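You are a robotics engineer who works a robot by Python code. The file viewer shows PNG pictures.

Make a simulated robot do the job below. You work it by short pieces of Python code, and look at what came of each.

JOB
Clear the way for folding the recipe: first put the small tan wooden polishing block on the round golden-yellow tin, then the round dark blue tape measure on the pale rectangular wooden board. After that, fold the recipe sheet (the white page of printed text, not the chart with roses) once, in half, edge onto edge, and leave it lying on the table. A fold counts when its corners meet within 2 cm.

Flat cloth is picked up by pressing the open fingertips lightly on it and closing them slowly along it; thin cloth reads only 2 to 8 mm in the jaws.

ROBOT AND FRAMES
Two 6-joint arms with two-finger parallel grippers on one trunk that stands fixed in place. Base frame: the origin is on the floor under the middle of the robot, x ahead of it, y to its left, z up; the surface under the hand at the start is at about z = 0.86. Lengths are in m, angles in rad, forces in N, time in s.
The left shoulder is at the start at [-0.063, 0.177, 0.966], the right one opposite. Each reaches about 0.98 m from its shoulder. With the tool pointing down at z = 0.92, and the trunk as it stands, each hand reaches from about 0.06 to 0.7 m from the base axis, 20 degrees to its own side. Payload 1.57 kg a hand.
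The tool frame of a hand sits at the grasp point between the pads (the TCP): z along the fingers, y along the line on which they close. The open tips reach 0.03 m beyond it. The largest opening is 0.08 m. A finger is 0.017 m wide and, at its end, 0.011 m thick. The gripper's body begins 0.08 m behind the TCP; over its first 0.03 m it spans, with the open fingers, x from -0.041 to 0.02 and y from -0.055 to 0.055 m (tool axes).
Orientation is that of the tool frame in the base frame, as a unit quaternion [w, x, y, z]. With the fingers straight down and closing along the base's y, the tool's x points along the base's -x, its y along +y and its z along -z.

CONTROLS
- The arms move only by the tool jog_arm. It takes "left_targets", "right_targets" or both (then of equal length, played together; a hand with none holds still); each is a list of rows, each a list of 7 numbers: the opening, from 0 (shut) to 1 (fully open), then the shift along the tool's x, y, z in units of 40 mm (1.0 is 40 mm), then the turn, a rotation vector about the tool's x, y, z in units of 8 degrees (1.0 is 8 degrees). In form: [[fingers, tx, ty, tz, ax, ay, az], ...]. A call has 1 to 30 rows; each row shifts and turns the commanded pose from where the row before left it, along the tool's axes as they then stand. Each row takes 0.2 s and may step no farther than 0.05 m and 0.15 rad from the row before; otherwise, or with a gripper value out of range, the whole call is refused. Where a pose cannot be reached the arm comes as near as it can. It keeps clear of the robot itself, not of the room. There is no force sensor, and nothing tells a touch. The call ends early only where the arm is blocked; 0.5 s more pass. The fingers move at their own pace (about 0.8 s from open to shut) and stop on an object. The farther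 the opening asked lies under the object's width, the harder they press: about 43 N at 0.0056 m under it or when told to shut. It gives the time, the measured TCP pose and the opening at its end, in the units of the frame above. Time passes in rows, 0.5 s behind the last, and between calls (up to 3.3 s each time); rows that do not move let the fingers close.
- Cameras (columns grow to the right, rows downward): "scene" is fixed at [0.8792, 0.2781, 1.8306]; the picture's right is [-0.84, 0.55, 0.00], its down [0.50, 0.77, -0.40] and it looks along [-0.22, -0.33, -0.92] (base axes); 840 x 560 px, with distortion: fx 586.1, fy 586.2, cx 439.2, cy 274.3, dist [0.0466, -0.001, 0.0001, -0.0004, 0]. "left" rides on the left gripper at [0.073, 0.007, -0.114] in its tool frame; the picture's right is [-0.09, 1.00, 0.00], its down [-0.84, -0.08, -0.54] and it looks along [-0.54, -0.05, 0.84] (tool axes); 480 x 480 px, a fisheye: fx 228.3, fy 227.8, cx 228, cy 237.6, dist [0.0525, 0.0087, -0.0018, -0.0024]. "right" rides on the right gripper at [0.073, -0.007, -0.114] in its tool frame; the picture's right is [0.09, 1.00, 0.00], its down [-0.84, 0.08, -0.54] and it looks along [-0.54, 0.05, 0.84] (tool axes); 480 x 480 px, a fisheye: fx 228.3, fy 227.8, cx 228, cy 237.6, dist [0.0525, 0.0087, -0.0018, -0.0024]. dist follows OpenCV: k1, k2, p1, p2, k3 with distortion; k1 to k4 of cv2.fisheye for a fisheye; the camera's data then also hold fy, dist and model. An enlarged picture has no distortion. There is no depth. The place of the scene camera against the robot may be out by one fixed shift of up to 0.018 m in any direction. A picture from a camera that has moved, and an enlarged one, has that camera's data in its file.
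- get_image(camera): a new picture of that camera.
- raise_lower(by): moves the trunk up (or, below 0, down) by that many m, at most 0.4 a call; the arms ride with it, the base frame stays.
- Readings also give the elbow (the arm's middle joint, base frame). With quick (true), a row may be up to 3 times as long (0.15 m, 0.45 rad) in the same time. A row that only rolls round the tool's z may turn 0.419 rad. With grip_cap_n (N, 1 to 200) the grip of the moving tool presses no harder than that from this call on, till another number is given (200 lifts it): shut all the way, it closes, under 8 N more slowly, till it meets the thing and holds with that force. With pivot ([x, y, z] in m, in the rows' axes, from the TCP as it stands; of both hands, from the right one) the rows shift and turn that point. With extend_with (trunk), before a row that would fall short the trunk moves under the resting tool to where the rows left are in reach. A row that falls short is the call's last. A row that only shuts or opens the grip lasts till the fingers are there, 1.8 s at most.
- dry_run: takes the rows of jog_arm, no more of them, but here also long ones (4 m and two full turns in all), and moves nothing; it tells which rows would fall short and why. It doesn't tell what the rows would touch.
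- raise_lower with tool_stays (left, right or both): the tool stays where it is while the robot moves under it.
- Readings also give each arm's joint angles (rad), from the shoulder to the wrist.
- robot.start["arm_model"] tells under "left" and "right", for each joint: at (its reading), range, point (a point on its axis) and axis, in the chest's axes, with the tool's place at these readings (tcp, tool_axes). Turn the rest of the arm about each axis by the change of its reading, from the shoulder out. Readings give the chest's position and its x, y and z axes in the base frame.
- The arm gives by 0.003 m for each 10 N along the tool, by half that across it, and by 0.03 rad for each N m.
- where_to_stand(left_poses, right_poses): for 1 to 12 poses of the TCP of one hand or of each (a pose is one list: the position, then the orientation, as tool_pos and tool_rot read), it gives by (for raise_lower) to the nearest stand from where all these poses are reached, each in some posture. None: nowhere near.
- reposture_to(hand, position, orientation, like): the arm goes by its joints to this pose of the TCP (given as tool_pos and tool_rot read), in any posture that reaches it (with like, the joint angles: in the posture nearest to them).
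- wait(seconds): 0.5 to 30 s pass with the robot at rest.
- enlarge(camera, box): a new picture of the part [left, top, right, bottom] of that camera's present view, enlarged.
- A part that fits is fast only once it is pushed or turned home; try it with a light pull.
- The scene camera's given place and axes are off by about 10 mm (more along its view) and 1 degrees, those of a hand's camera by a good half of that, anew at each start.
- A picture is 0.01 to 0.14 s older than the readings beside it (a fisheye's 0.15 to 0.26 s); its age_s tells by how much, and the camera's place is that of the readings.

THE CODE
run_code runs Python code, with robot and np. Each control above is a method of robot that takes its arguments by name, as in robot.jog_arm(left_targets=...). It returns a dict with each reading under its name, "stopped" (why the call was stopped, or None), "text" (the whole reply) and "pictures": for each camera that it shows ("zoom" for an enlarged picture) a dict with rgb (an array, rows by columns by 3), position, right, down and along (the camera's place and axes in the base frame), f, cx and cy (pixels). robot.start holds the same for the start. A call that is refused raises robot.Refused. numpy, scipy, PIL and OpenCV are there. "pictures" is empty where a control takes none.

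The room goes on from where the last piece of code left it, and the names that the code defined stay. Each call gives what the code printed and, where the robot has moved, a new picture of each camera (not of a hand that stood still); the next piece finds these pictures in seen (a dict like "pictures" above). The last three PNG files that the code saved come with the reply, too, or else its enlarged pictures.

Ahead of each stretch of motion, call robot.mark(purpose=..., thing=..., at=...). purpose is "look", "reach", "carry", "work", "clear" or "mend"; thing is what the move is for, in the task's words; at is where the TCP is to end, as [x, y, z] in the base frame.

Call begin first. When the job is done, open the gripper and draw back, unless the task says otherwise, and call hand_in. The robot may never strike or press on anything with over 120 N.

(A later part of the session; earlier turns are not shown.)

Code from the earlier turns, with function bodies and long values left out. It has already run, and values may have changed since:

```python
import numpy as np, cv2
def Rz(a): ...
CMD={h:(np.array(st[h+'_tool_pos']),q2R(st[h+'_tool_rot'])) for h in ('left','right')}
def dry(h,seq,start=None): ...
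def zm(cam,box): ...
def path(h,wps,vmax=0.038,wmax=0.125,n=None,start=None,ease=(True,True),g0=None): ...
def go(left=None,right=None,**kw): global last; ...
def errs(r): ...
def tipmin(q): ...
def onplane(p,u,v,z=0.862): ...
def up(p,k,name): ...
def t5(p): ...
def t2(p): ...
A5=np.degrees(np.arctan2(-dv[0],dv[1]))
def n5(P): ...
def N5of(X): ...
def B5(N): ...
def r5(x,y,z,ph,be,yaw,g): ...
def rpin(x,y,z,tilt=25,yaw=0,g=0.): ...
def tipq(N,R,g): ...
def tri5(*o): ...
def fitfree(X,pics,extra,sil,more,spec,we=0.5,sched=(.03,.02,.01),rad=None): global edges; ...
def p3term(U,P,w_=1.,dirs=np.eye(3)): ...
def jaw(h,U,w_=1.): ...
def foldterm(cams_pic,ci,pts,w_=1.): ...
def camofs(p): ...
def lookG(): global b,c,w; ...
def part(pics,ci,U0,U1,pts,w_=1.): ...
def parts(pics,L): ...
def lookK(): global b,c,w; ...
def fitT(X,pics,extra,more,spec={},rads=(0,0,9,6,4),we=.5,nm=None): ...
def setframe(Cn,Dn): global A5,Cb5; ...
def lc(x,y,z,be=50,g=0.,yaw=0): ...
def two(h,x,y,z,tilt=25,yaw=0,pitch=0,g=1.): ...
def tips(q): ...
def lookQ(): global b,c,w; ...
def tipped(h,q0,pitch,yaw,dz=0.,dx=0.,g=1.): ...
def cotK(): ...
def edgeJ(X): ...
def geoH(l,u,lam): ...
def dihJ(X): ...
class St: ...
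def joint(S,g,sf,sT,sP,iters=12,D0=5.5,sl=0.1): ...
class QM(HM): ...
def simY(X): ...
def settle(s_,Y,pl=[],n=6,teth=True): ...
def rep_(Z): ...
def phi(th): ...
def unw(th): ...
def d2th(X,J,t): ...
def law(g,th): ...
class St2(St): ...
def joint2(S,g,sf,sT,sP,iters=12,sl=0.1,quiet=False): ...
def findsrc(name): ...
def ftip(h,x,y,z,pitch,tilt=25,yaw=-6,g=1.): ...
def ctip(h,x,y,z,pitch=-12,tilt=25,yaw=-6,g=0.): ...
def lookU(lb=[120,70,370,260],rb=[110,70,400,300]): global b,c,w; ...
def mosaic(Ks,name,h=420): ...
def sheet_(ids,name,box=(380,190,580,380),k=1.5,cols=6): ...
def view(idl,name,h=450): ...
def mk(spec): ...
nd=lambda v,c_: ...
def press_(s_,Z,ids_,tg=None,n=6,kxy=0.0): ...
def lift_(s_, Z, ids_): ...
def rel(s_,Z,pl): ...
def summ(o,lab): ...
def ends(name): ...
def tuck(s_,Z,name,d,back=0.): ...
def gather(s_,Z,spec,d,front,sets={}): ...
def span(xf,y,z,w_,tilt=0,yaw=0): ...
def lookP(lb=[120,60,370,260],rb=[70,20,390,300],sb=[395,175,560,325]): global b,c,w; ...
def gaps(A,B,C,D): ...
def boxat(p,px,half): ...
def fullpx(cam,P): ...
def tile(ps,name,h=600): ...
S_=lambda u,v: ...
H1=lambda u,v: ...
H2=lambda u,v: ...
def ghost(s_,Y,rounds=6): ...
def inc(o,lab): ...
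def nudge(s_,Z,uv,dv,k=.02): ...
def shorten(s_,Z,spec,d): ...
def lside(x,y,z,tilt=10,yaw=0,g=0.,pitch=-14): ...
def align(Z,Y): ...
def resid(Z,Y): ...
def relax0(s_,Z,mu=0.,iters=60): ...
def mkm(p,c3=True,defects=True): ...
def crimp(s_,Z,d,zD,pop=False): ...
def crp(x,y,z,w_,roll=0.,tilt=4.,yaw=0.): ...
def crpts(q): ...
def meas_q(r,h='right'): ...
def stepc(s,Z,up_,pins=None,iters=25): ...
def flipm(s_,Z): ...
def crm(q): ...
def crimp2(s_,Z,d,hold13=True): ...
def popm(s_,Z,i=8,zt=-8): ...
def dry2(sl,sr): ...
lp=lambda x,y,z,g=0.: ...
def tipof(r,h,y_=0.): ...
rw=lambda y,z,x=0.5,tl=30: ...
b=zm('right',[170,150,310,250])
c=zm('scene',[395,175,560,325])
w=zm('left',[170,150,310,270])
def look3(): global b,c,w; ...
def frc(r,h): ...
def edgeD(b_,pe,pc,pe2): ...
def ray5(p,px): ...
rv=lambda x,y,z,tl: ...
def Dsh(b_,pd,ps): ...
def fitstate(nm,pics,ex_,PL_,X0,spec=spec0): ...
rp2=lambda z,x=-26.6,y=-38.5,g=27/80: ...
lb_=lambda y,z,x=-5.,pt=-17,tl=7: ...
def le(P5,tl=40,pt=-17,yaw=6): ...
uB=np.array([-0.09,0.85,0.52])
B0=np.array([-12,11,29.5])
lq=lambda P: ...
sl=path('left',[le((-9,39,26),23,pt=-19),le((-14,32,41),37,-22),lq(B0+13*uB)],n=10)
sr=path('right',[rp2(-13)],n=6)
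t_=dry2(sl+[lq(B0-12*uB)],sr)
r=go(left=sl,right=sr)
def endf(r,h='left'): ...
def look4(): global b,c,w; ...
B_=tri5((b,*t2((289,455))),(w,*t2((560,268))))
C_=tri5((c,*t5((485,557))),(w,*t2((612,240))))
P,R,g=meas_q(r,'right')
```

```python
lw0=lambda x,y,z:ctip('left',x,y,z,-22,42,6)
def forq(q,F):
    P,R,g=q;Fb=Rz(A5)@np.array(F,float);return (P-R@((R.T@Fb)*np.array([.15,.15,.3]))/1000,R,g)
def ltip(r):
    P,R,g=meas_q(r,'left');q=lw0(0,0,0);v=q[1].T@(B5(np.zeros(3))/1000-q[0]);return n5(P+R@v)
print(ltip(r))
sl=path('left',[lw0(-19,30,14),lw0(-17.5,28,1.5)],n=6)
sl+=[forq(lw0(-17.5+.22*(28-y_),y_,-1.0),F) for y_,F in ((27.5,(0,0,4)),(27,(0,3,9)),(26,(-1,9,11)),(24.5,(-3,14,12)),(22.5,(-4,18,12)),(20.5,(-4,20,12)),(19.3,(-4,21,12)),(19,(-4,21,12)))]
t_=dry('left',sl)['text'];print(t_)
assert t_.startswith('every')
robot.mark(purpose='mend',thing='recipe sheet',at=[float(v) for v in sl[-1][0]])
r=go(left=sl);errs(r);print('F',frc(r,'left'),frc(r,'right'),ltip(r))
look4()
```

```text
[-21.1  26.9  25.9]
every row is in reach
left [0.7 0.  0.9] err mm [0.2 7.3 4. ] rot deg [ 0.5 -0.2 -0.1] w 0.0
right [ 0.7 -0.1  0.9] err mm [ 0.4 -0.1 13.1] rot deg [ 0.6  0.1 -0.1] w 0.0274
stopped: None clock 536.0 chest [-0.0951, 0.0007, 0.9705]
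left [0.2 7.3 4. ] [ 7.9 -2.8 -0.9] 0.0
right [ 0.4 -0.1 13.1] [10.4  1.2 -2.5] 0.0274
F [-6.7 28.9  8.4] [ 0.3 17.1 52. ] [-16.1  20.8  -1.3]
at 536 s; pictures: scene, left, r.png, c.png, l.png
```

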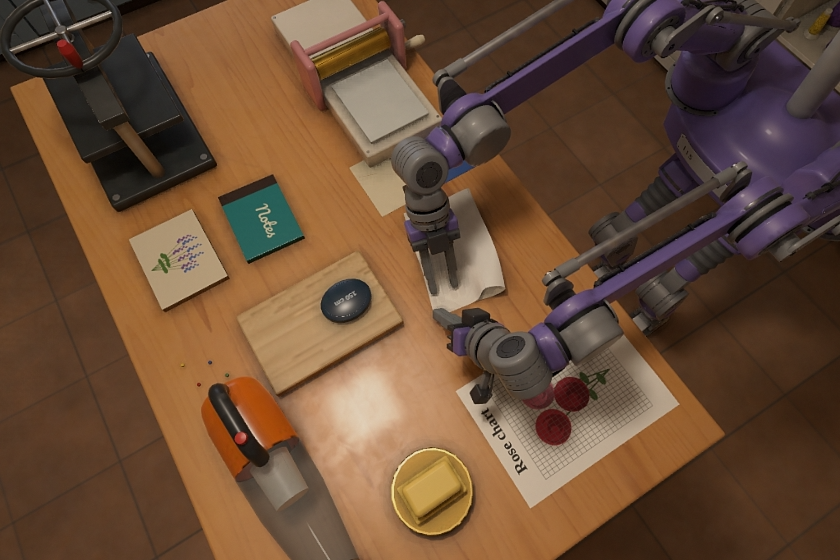

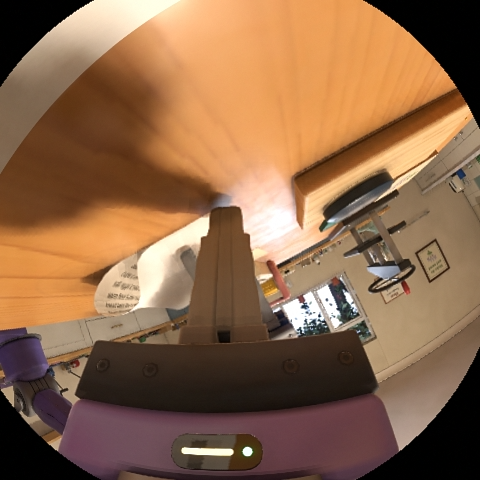

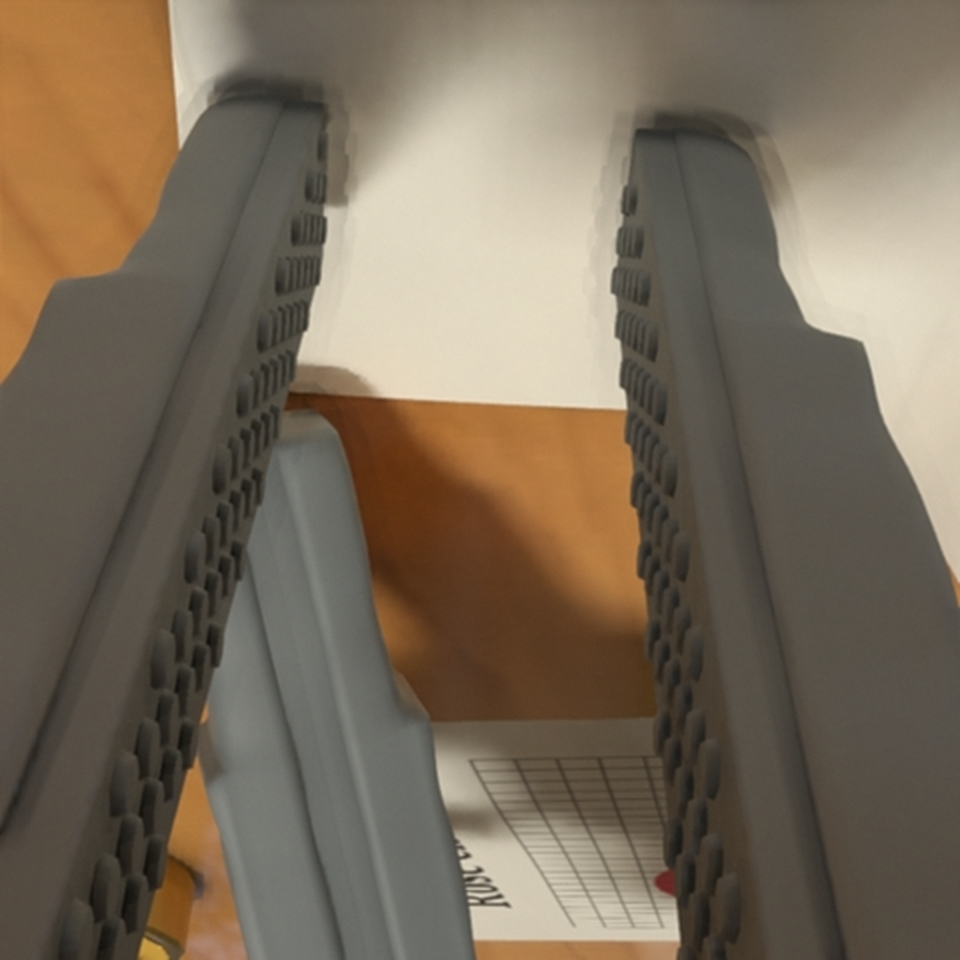

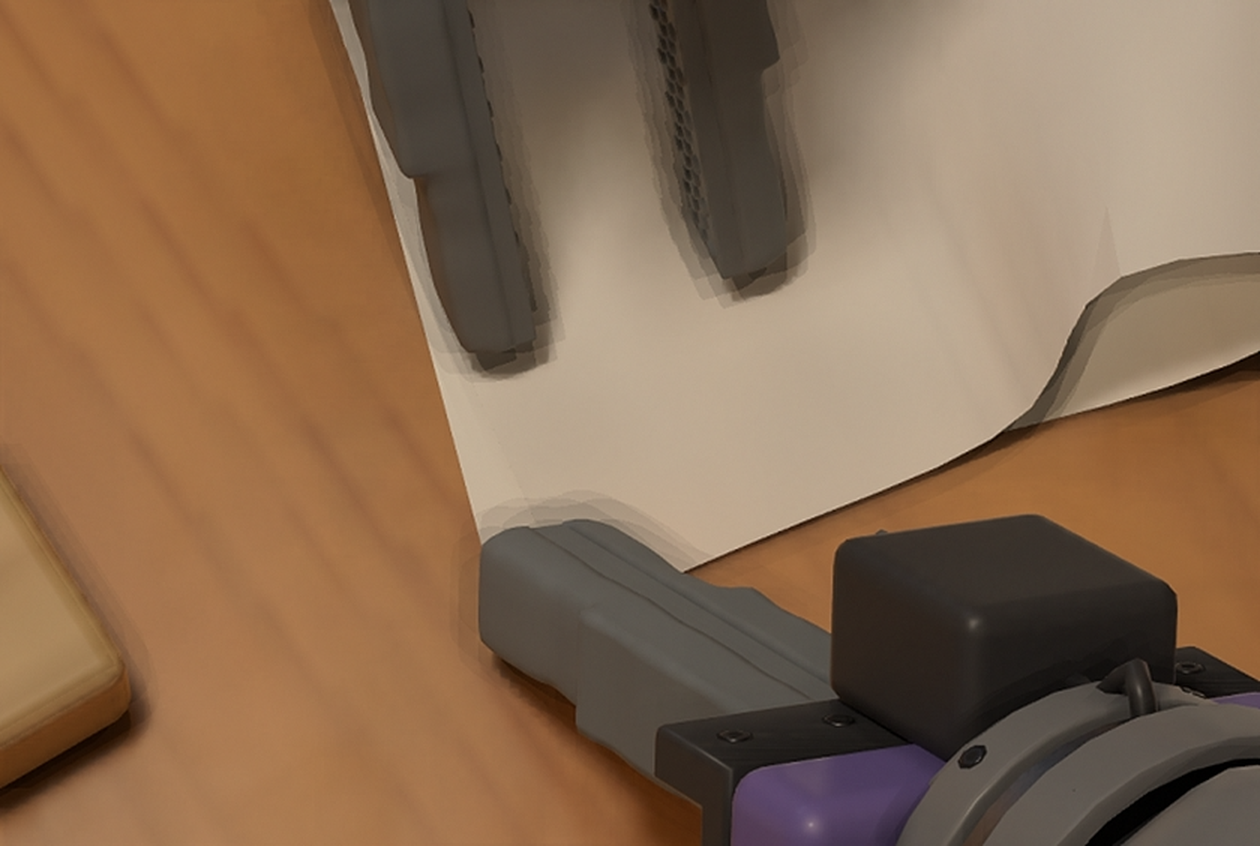

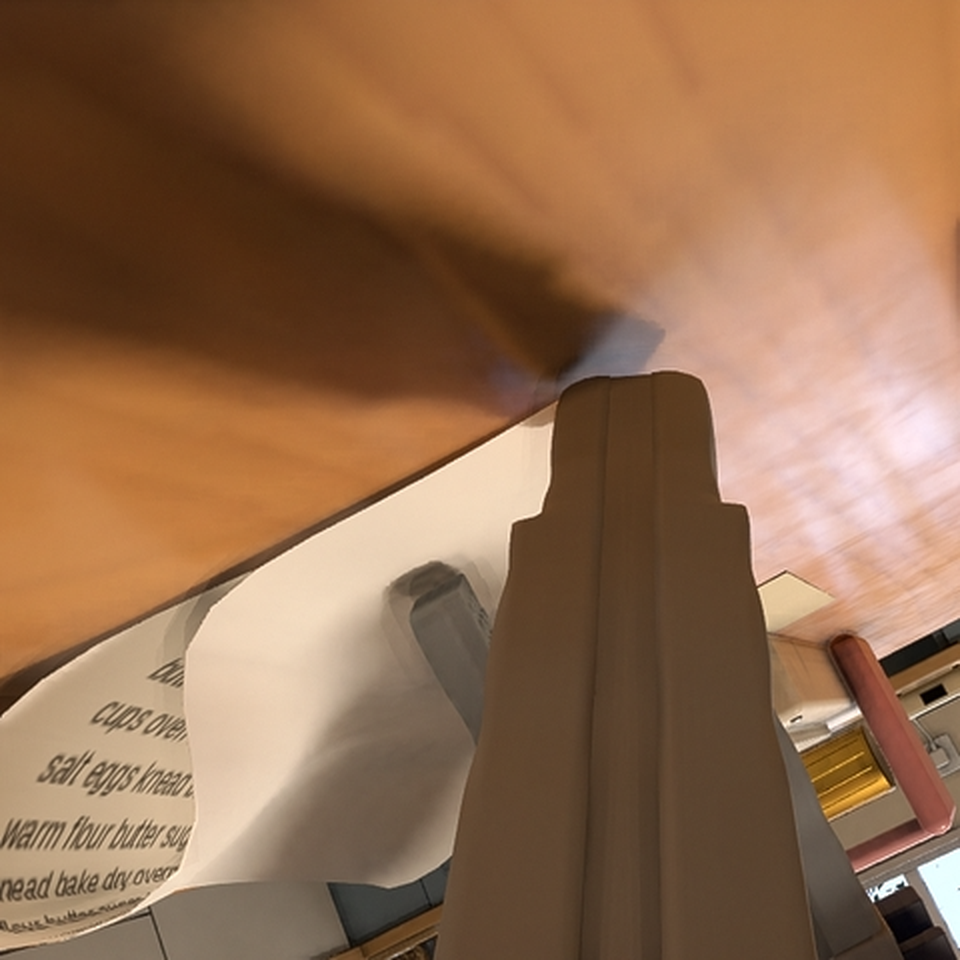

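```python
KG2=(c,b,w)
def edgeB(b_,pxs,z=0.8605): return np.array([n5(onplane(b_,*t2(p_),z)) for p_ in pxs]).round(1)
print(edgeB(b,((300,393),(400,399),(500,404),(620,409))))
print(edgeB(w,((555,402),(450,461),(330,526))))
print([n5(onplane(c,*t5(p_),0.8605)).round(1) for p_ in ((683,572),(760,541),(860,503))])
```

```text
[[-14.4  18.2  -0.5]
 [-26.4  16.4  -0.5]
 [-38.5  14.3  -0.5]
 [-52.9  11.6  -0.5]]
[[-18.9  17.9  -0.5]
 [-36.   12.7  -0.5]
 [-56.    7.6  -0.5]]
[array([-29.8,  14.2,  -0.5]), array([-41.7,  11.6,  -0.5]), array([-57.1,   8.7,  -0.5])]
at 536 s; pictures: none, as the robot has not moved
```

```python
sl=[forq(lw0(-17.5+.22*(28-y_),y_,-1.0),F) for y_,F in ((18.4,(-4,21,13)),(17.2,(-4,21,14)),(15.8,(-4,21,14)),(14.6,(-4,21,14)),(13.9,(-4,21,14)),(13.7,(-4,21,14)))]
robot.mark(purpose='mend',thing='recipe sheet',at=[float(v) for v in sl[-1][0]])
r=go(left=sl);errs(r);print('F',frc(r,'left'),frc(r,'right'),ltip(r))
look4()
```

```text
left [0.7 0.  0.9] err mm [-0.1  8.4  3.6] rot deg [ 0.3 -0.3 -0.1] w 0.0
right [ 0.7 -0.1  0.9] err mm [ 0.4 -0.1 13.1] rot deg [ 0.6  0.1 -0.1] w 0.0274
stopped: None clock 537.3 chest [-0.095, 0.0008, 0.9705]
left [-0.1  8.4  3.6] [ 6.  -4.5 -2.1] 0.0
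right [ 0.4 -0.1 13.1] [10.4  1.2 -2.5] 0.0274
F [-10.6  33.9   4.6] [ 0.3 17.1 52. ] [-15.5  16.2  -2.1]
at 537 s; pictures: scene, left, r.png, c.png, l.png
```

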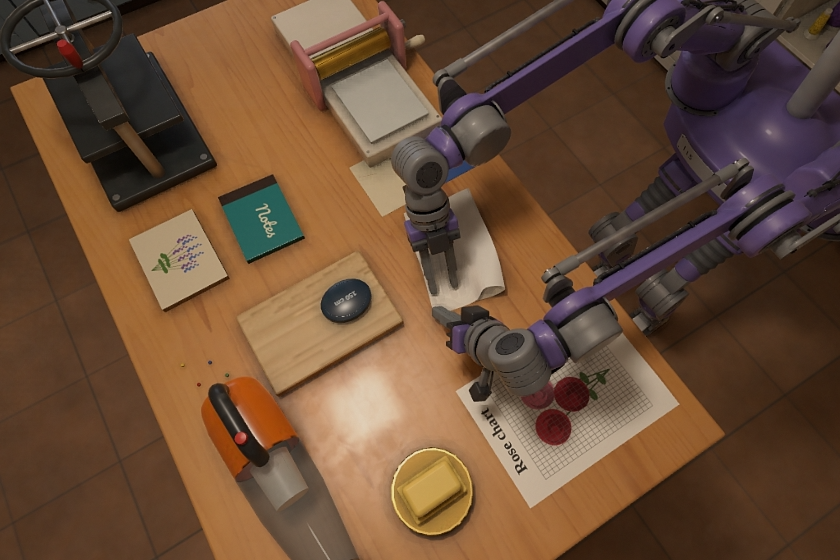

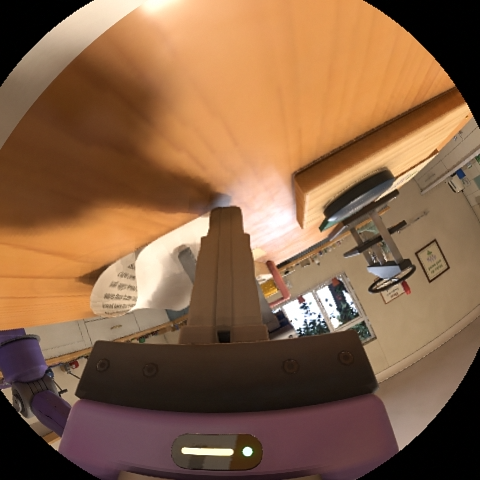

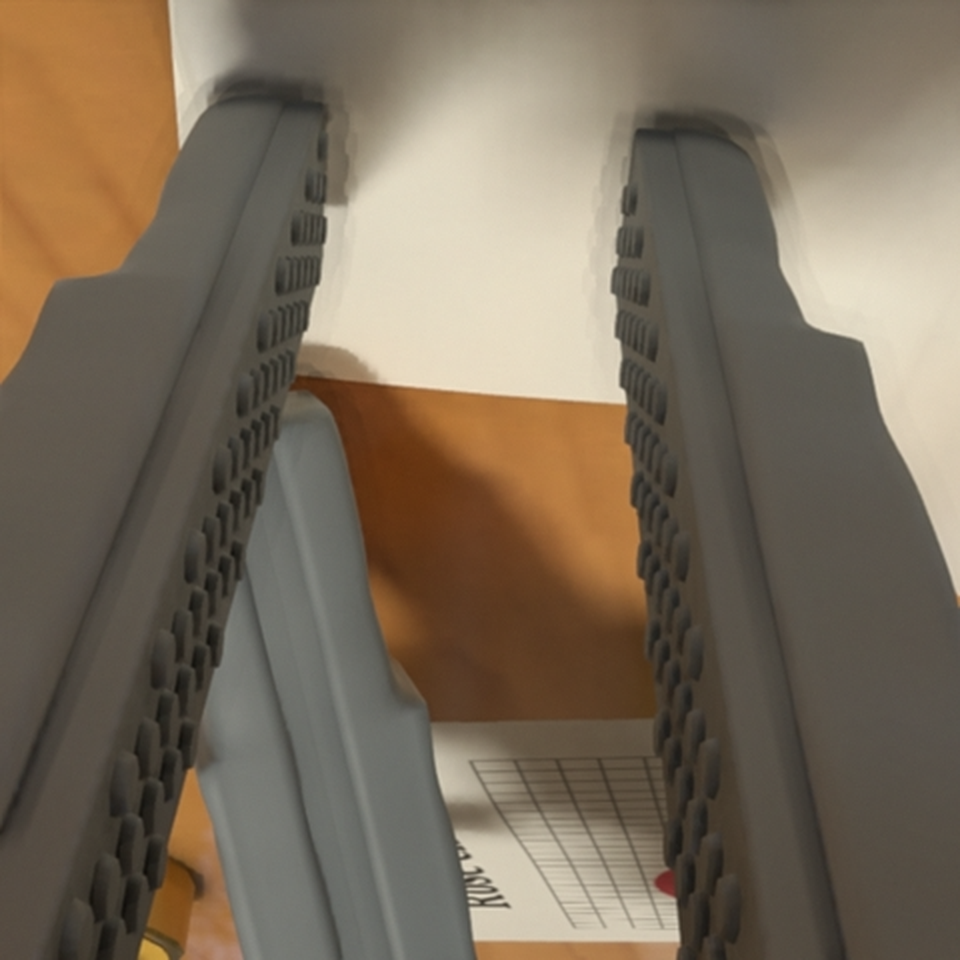

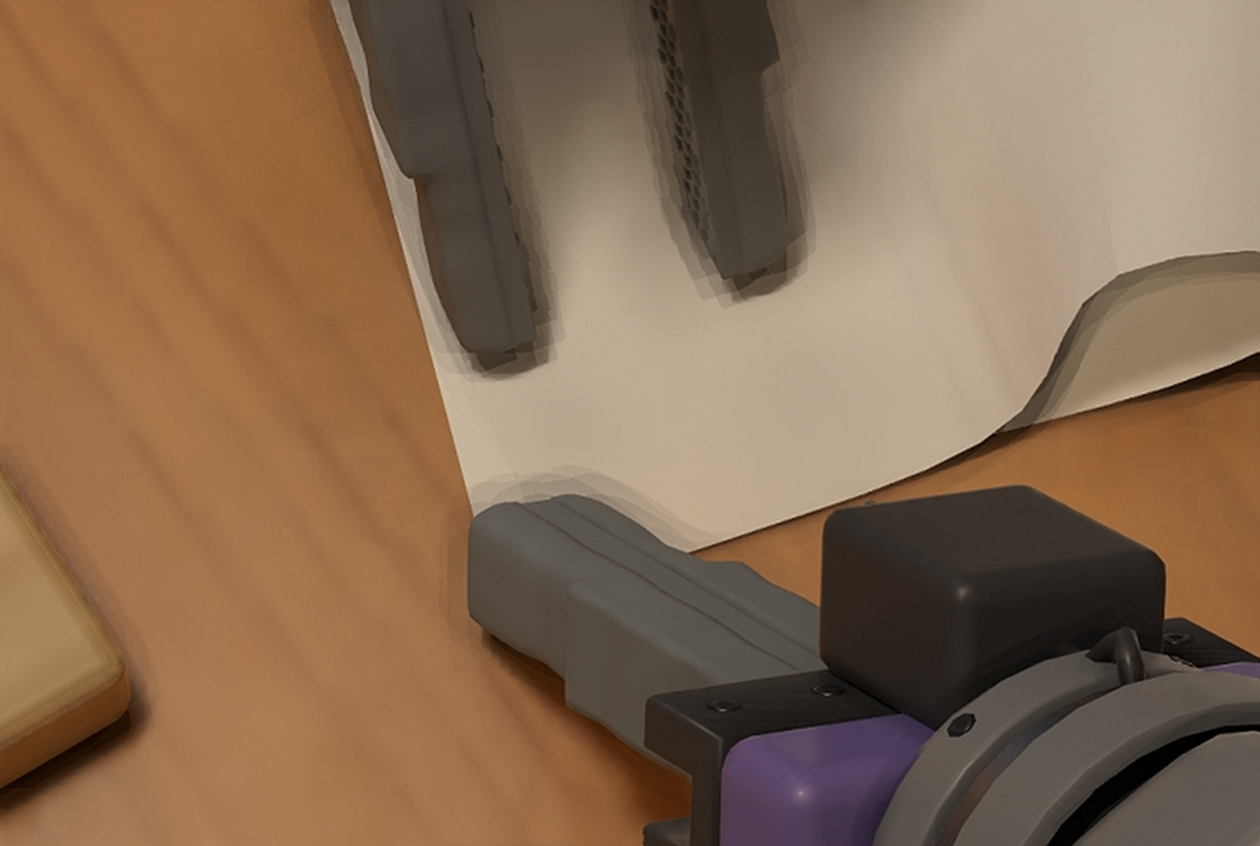

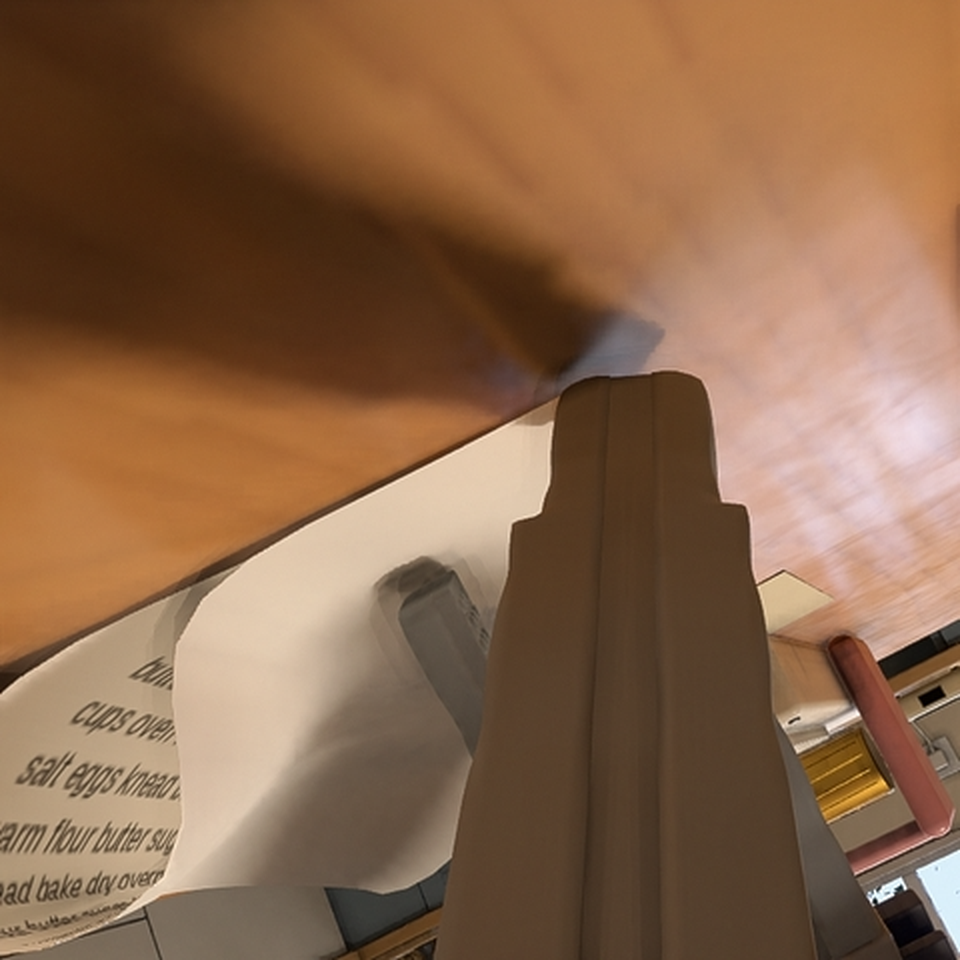

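```python
KG3=(c,b,w);print(edgeB(b,((300,376),(400,386),(500,395),(620,405))))
sl=[forq(lw0(-15.5,16.2,-1.0),F) for F in ((-3,16,11),(-2,8,5))]+[lw0(-16,17.5,1)]
sl+=path('left',[lw0(-18,26,9),lq((-20,44,44))],start=sl[-1][:2],g0=0.,n=8)
sr=[CMD['right']+(27/80,)]*5+[rp2(z_) for z_ in (-12,-9,-6,-3,-0.5,1.5,3.5,6,9,12.5,16.5,21,27,34)]
sr1=path('right',[rp2(50,-27,-46),two('right',-28,-95,68,26,6,0,0.25),two('right',-27,-190,68,27,2,0,0.),rv(-26,-240,54,28)],start=sr[-1][:2],g0=27/80,vmax=0.024,ease=(False,True))
sr+=sr1
t_=dry2(sl,sr);print(len(sr),t_,[round((tipmin(q)-0.861)*1000) for q in sr1])
assert t_.startswith('every') and len(sr)<=30
robot.mark(purpose='clear',thing='recipe sheet',at=[float(v) for v in sr[-1][0]])
r=go(left=sl,right=sr);errs(r)
lookP(lb=[70,130,310,330],rb=[120,120,360,300])
```

```text
[[-14.1  14.3  -0.5]
 [-26.   13.4  -0.5]
 [-38.   12.2  -0.5]
 [-52.6  10.7  -0.5]]
30 every row is in reach [53, 63, 68, 68, 68, 68, 68, 66, 60, 56, 54]
left [0.7 0.  0.9] err mm [-2.4  0.  -0.1] rot deg [-0.  -0.1 -0.4] w 0.0
right [ 0.6 -0.3  0.9] err mm [1.2 0.2 0.5] rot deg [-0.3  0.1  0.3] w 0.0
stopped: None clock 544.3 chest [-0.0927, 0.0008, 0.9704]
left [-2.4  0.  -0.1] [-0.2 -0.8 -7.7] 0.0
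right [1.2 0.2 0.5] [-4.6  2.   4.6] 0.0
at 544 s; pictures: scene, right, left, c.png, l.png, r.png
```

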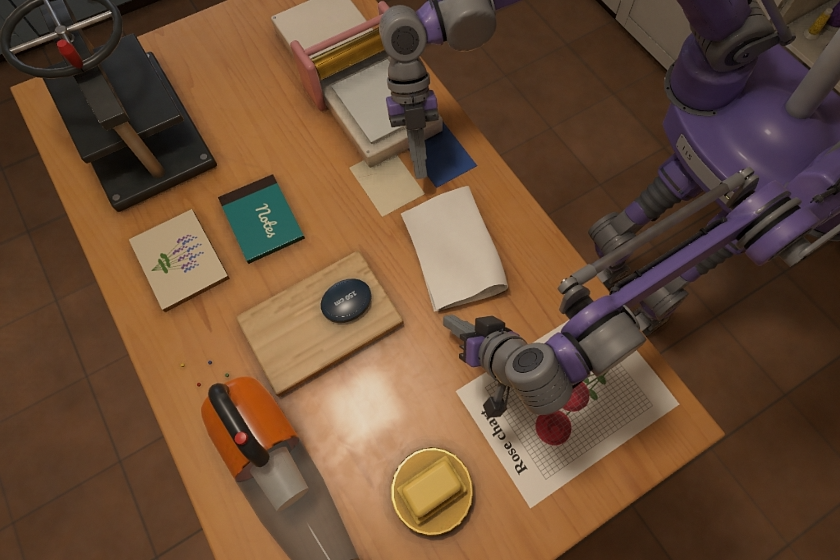

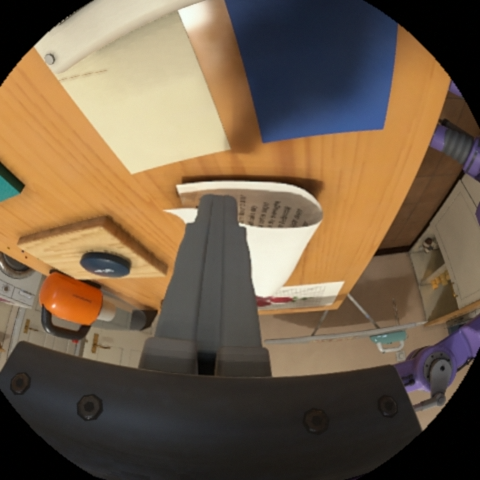

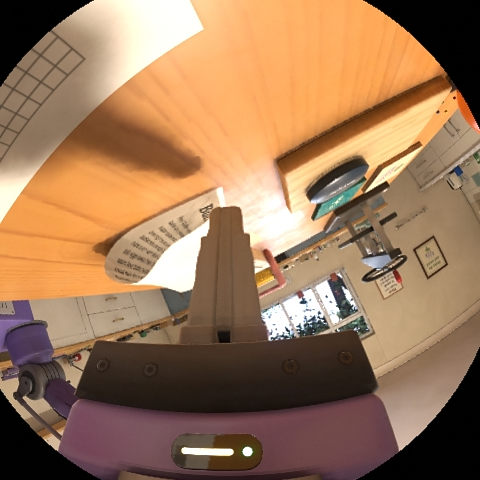

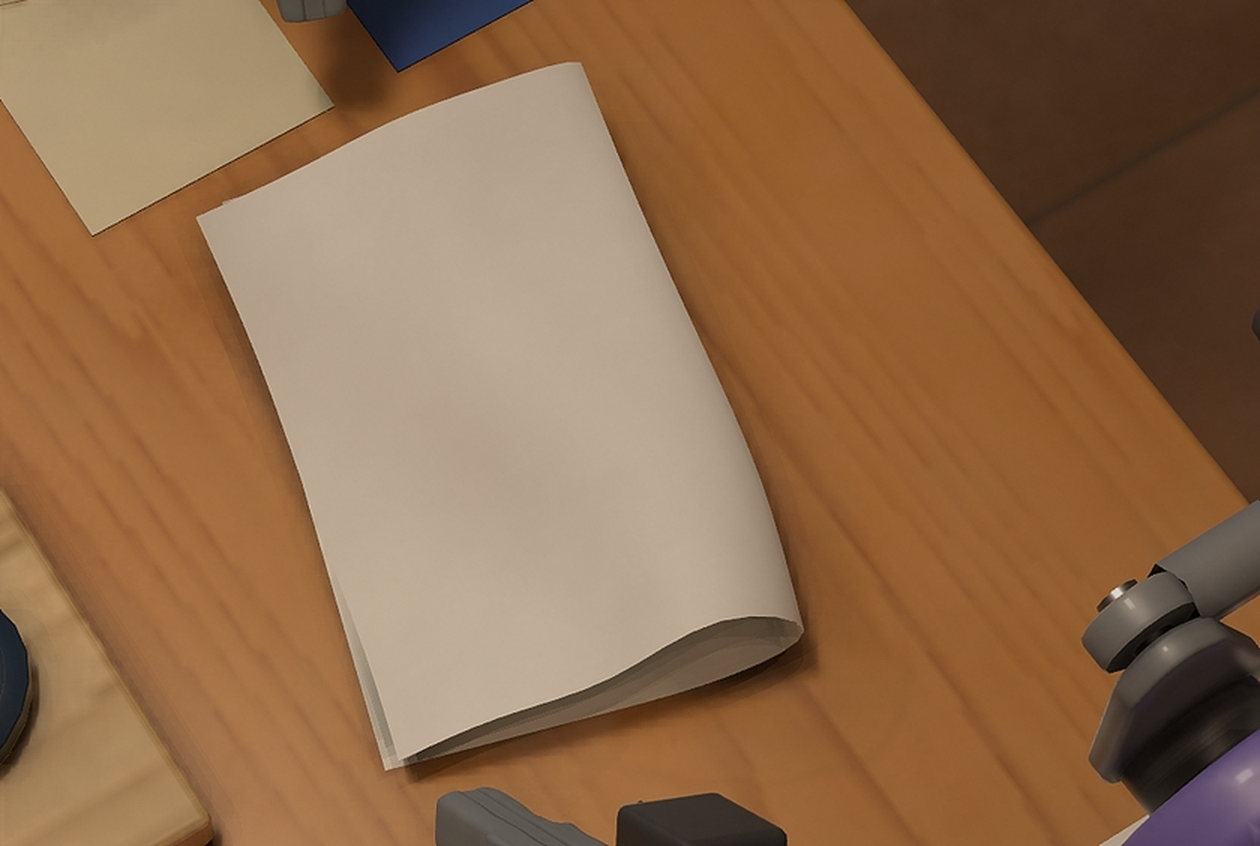

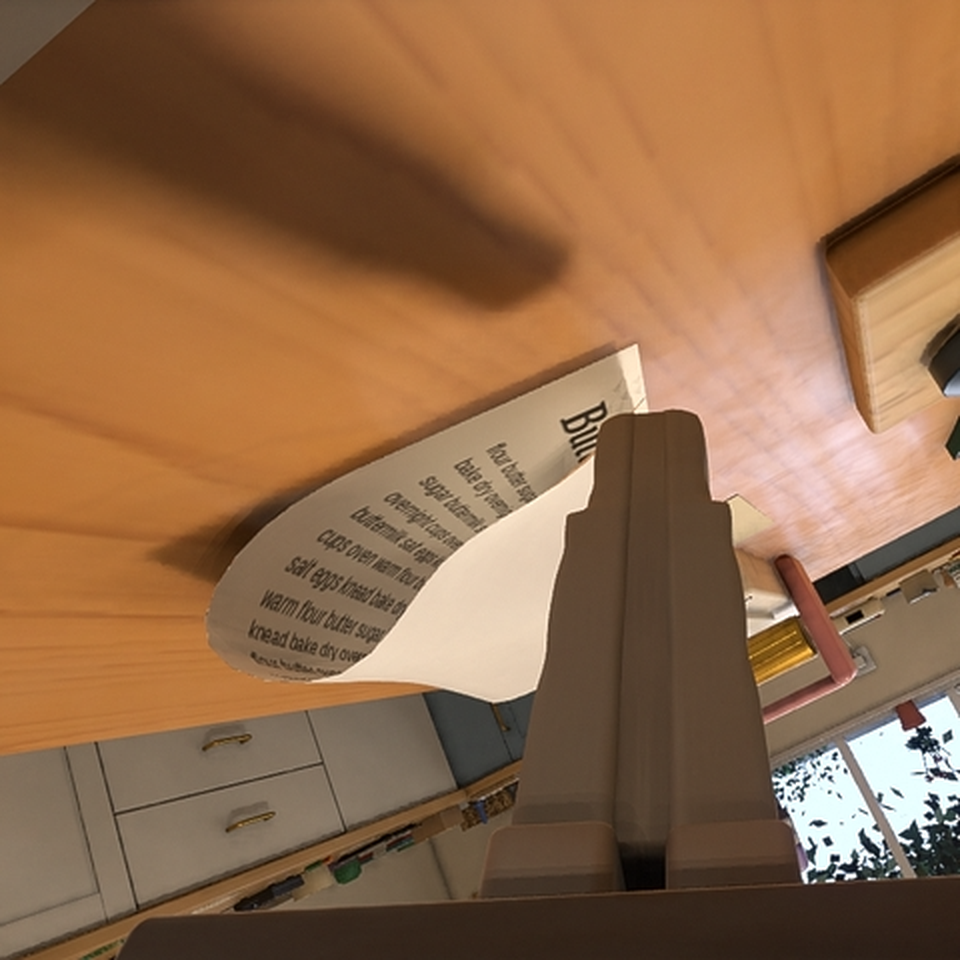

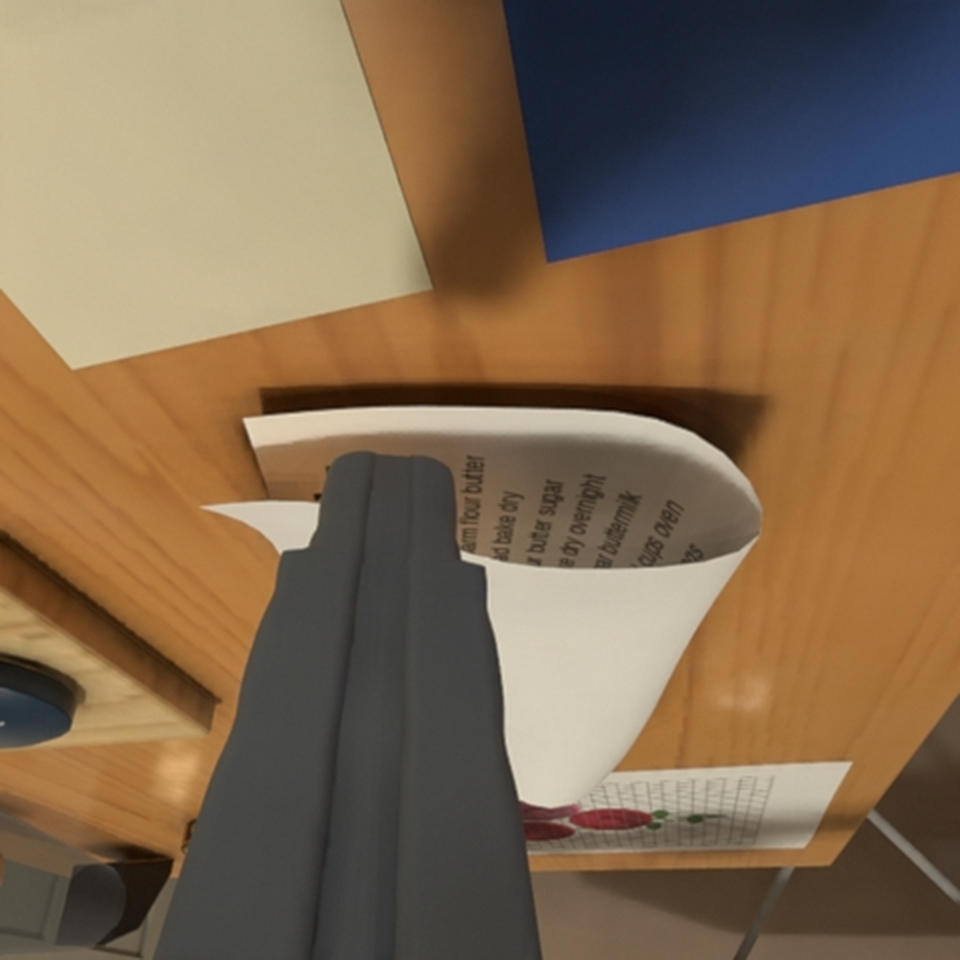

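```python
KH0=(c,b,w)
def four(pA,pB,pC,pD,psD=None):
    A_=tri5((c,*t5(pA[0])),(b,*t2(pA[1])));B_=tri5((c,*t5(pB[0])),(w,*t2(pB[1])));C_=tri5((c,*t5(pC[0])),(w,*t2(pC[1])))
    print('A',A_,'B',B_,'C',C_)
    if pD[0]: D_=tri5((c,*t5(pD[0])),(b,*t2(pD[1])));print('D',D_);gaps(A_[0],B_[0],C_[0],D_[0])
    if psD: D_=Dsh(b,pD[1],psD);print('D by shadow',D_);gaps(A_[0],B_[0],C_[0],D_[0])
four(((196,217),(200,507)),((399,761),(647,399)),((385,770),(638,344)),((223,202),(243,418)),(260,388))
```

```text
A (array([  21.9, -179.4,   29. ]), array([0., 0.])) B (array([-8.7, 11.8, 18.3]), array([1.4, 1.4])) C (array([-4.1,  7.8,  0.8]), array([0.4, 0.4]))
D (array([  12. , -193.6,   11.1]), array([0.3, 0.3]))
B-C [-4.3  4.3 17.4] 18.5 | A-D [11.1 13.3 17.9] 24.9
D by shadow (array([  12. , -194.4,   11.8]), array([-0.1,  0.1]))
B-C [-4.3  4.3 17.4] 18.5 | A-D [11.  14.1 17.2] 24.9
at 544 s; pictures: none, as the robot has not moved
```

```python
rw2=lambda x,y,z,tl=30:ctip('right',x-10,y,z,0,tl,5)
sl=path('left',[le((-18,14,58),36,-22),ctip('left',-20,-60,62,-21,26,2,0),ctip('left',-16,-125,56,-21,22,0,0.),lp(-11,-148,30),lp(-10,-151,0),lp(-9.5,-151,-13)],vmax=0.016)
sr=path('right',[rw2(0,-222,40,29),rw2(10,-209,22)],n=len(sl)-6)
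t_=dry2(sl,sr);print(len(sl),len(sr),t_,[round((tipmin(q)-0.861)*1000) for q in sl])
assert t_.startswith('every')
robot.mark(purpose='mend',thing='recipe sheet',at=[float(v) for v in sl[-1][0]])
r=go(left=sl,right=sr);errs(r);print(tipof(r,'left',-0.01),tipof(r,'right'),frc(r,'left'))
lookP(lb=[110,130,350,330],rb=[150,130,330,270])
```

```text
20 14 every row is in reach [37, 42, 48, 52, 55, 58, 60, 61, 62, 61, 60, 59, 57, 51, 40, 26, 10, -2, -10, -13]
left [ 0.6 -0.2  0.9] err mm [-2.5 -0.4 12.4] rot deg [-0.7 -0.4 -0.2] w 0.0
right [ 0.6 -0.2  0.9] err mm [0.6 0.8 0.3] rot deg [ 0.2 -0.2  0.1] w 0.0
stopped: None clock 549.3 chest [-0.0951, 0.0015, 0.9706]
left [-2.5 -0.4 12.4] [-11.4  -6.9  -3.1] 0.0
right [0.6 0.8 0.3] [ 2.9 -3.7  2.3] 0.0
[ -11.4 -152.5   -0.6] [  10.3 -207.1   22.3] [ -2.6 -22.   50.8]
at 549 s; pictures: scene, right, left, c.png, l.png, r.png
```

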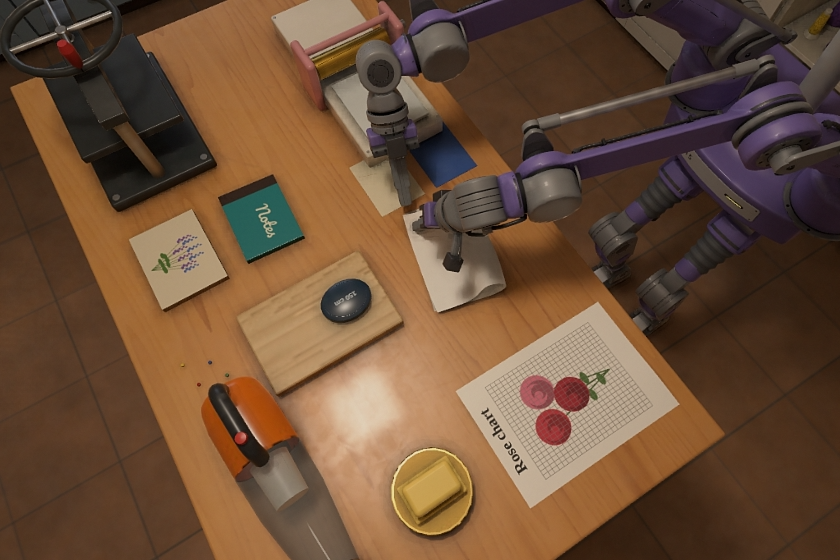

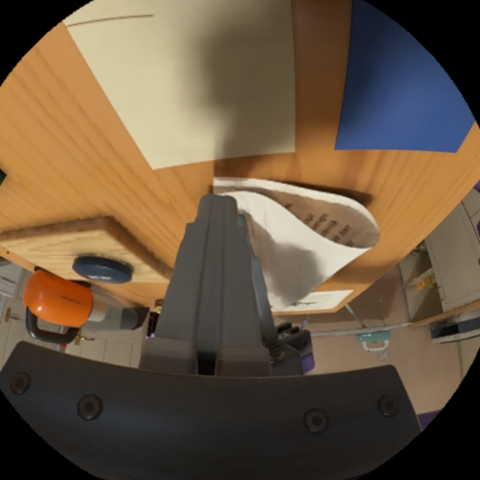

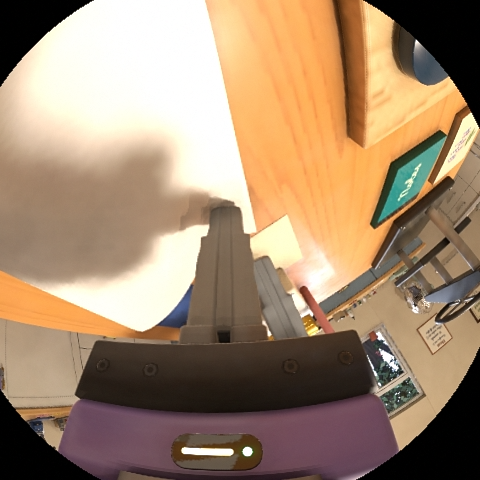

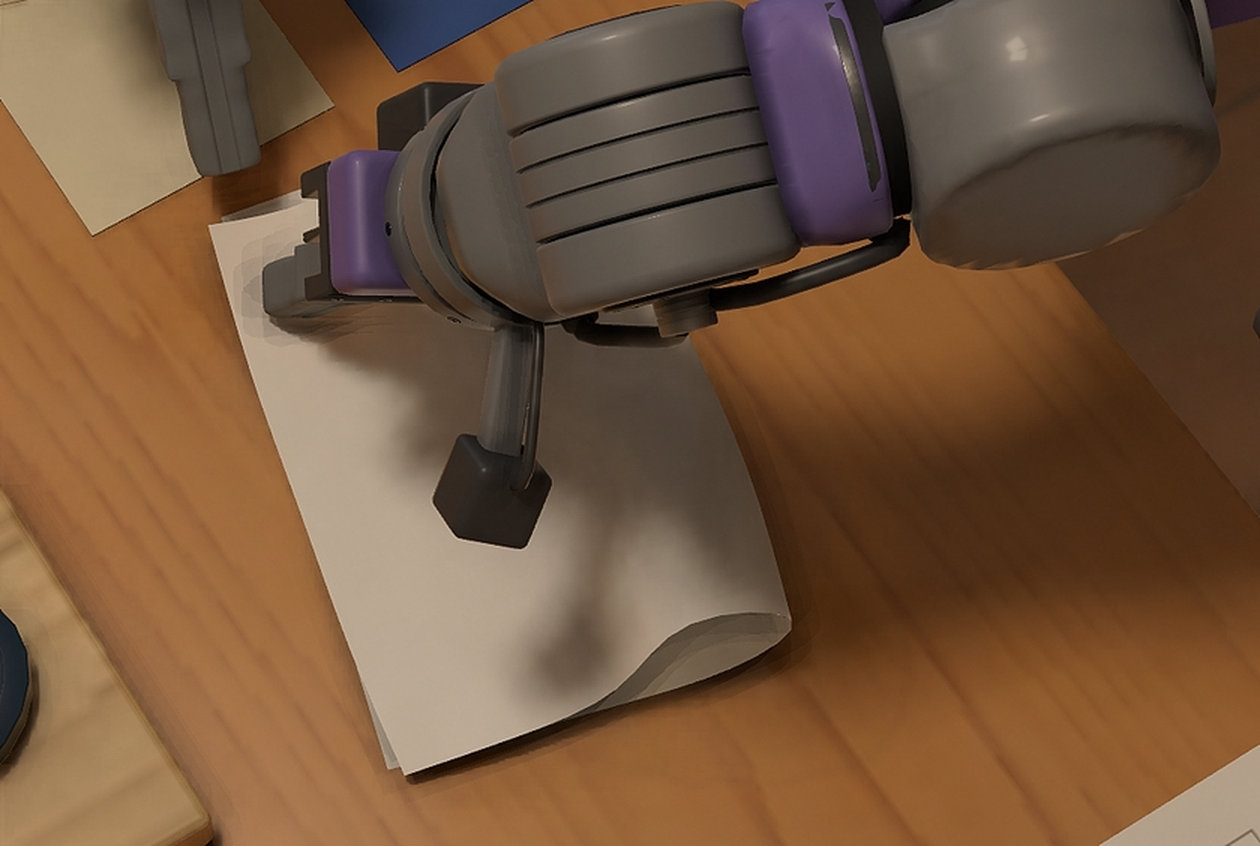

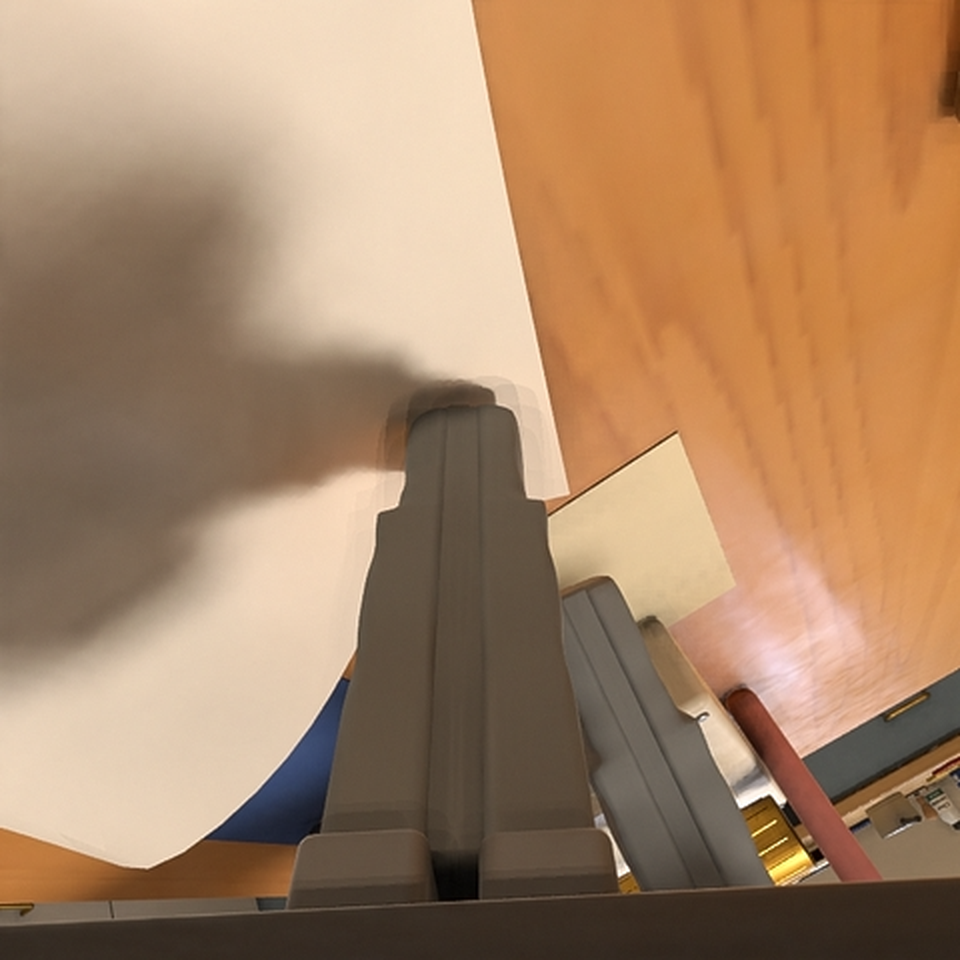

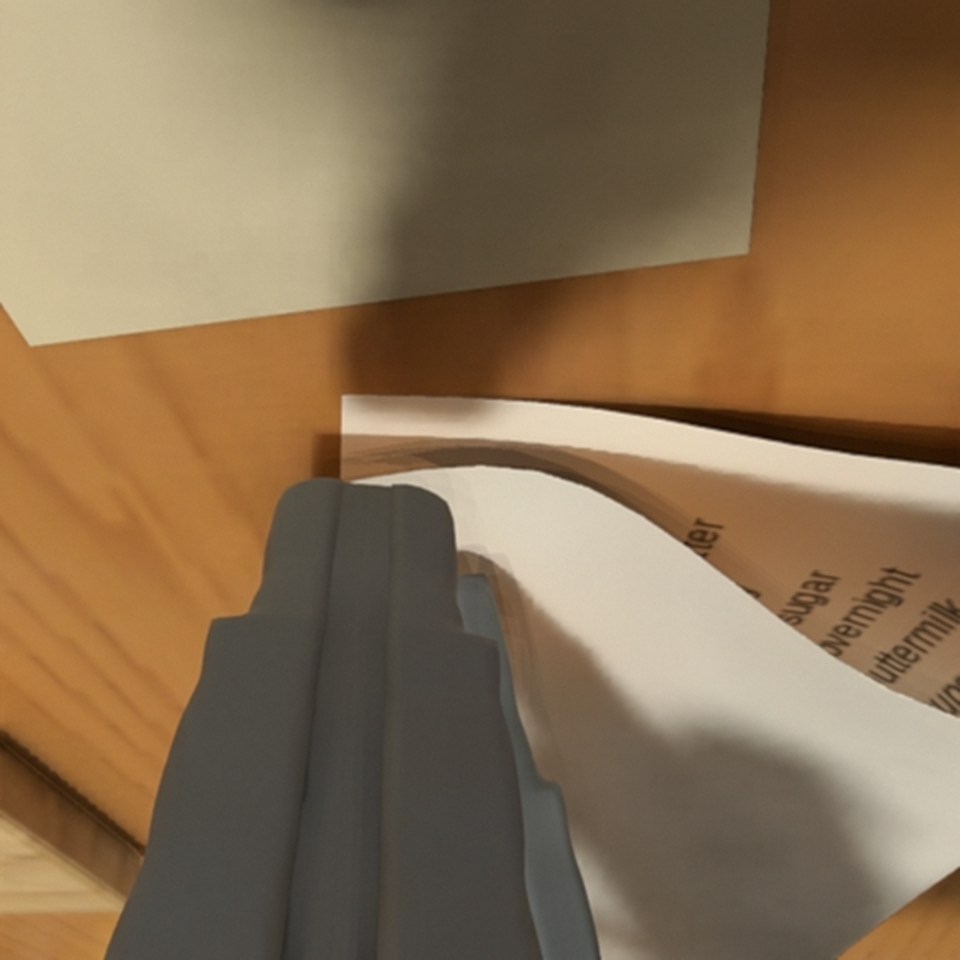

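```python
KI0=(c,b,w)
A_=tri5((c,*t5((208,225))),(w,*t2((569,494))));D_=tri5((c,*t5((223,216))),(b,*t2((342,396))));print(A_,D_,A_[0]-D_[0])
print('A shadow',n5(onplane(b,*t2((314,434)),0.8605)),'D flat',n5(onplane(b,*t2((342,396)),0.8605)))
for px in ((400,473),(480,466),(560,478),(640,513)): a,d=ray5(b,px);print(px,a,d)
print([n5(onplane(c,*t5(p_),0.866)).round(1) for p_ in ((240,219),(270,212),(300,204))])
```

```text
(array([  18.4, -186.2,   10. ]), array([0.5, 0.5])) (array([  13.8, -194.6,    0. ]), array([1.7, 1.7])) [ 4.6  8.3 10. ]
A shadow [  18.6 -185.2   -0.5] D flat [  15.5 -194.1   -0.5]
(400, 473) [   4.8 -179.8    0. ] [ 0.2 -1.2  1. ]
(480, 466) [  -6.8 -184.1    0. ] [ 0.3 -1.2  1. ]
(560, 478) [ -19.4 -184.     0. ] [ 0.4 -1.2  1. ]
(640, 513) [ -34.3 -178.4    0. ] [ 0.5 -1.2  1. ]
[array([   7. , -189.6,    5. ]), array([  -3.2, -190.3,    5. ]), array([ -13.5, -191.4,    5. ])]
at 549 s; pictures: none, as the robot has not moved
```

```python
sr=path('right',[rw2(13,-200,11),rw2(13.5,-200,-1)],n=6,ease=(True,True))
sr+=[rw2(x_,y_,z_) for x_,y_,z_ in ((13.5,-199,-4),(13.4,-196.5,-6),(13.3,-193.5,-7),(13,-191,-7.4),(12.5,-188.8,-7.6),(12,-186.8,-7.7),(11.7,-185.5,-7.7),(11.6,-185,-7.7))]
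t_=dry('right',sr)['text'];print(t_)
assert t_.startswith('every')
robot.mark(purpose='mend',thing='recipe sheet',at=[float(v) for v in sr[-1][0]])
r=go(right=sr);errs(r);print(tipof(r,'left',-0.01),tipof(r,'right'),frc(r,'left'),frc(r,'right'))
look3()
```

```text
every row is in reach
left [ 0.6 -0.2  0.9] err mm [-2.5  1.4 13.1] rot deg [-0.6 -0.3 -0.2] w 0.0
right [ 0.6 -0.2  0.9] err mm [-1.2 -6.   7.6] rot deg [-0.2 -0.1 -0.2] w 0.0
stopped: None clock 552.4 chest [-0.0959, 0.0, 0.971]
left [-2.5  1.4 13.1] [-9.8 -5.9 -3.2] 0.0
right [-1.2 -6.   7.6] [-3.9 -2.6 -3.7] 0.0
[ -12.1 -150.8    0.1] [  12.7 -190.2   -0.2] [ -5.3 -12.6  51.3] [  5.5 -24.   22.8]
at 552 s; pictures: scene, right, r.png, c.png, l.png
```

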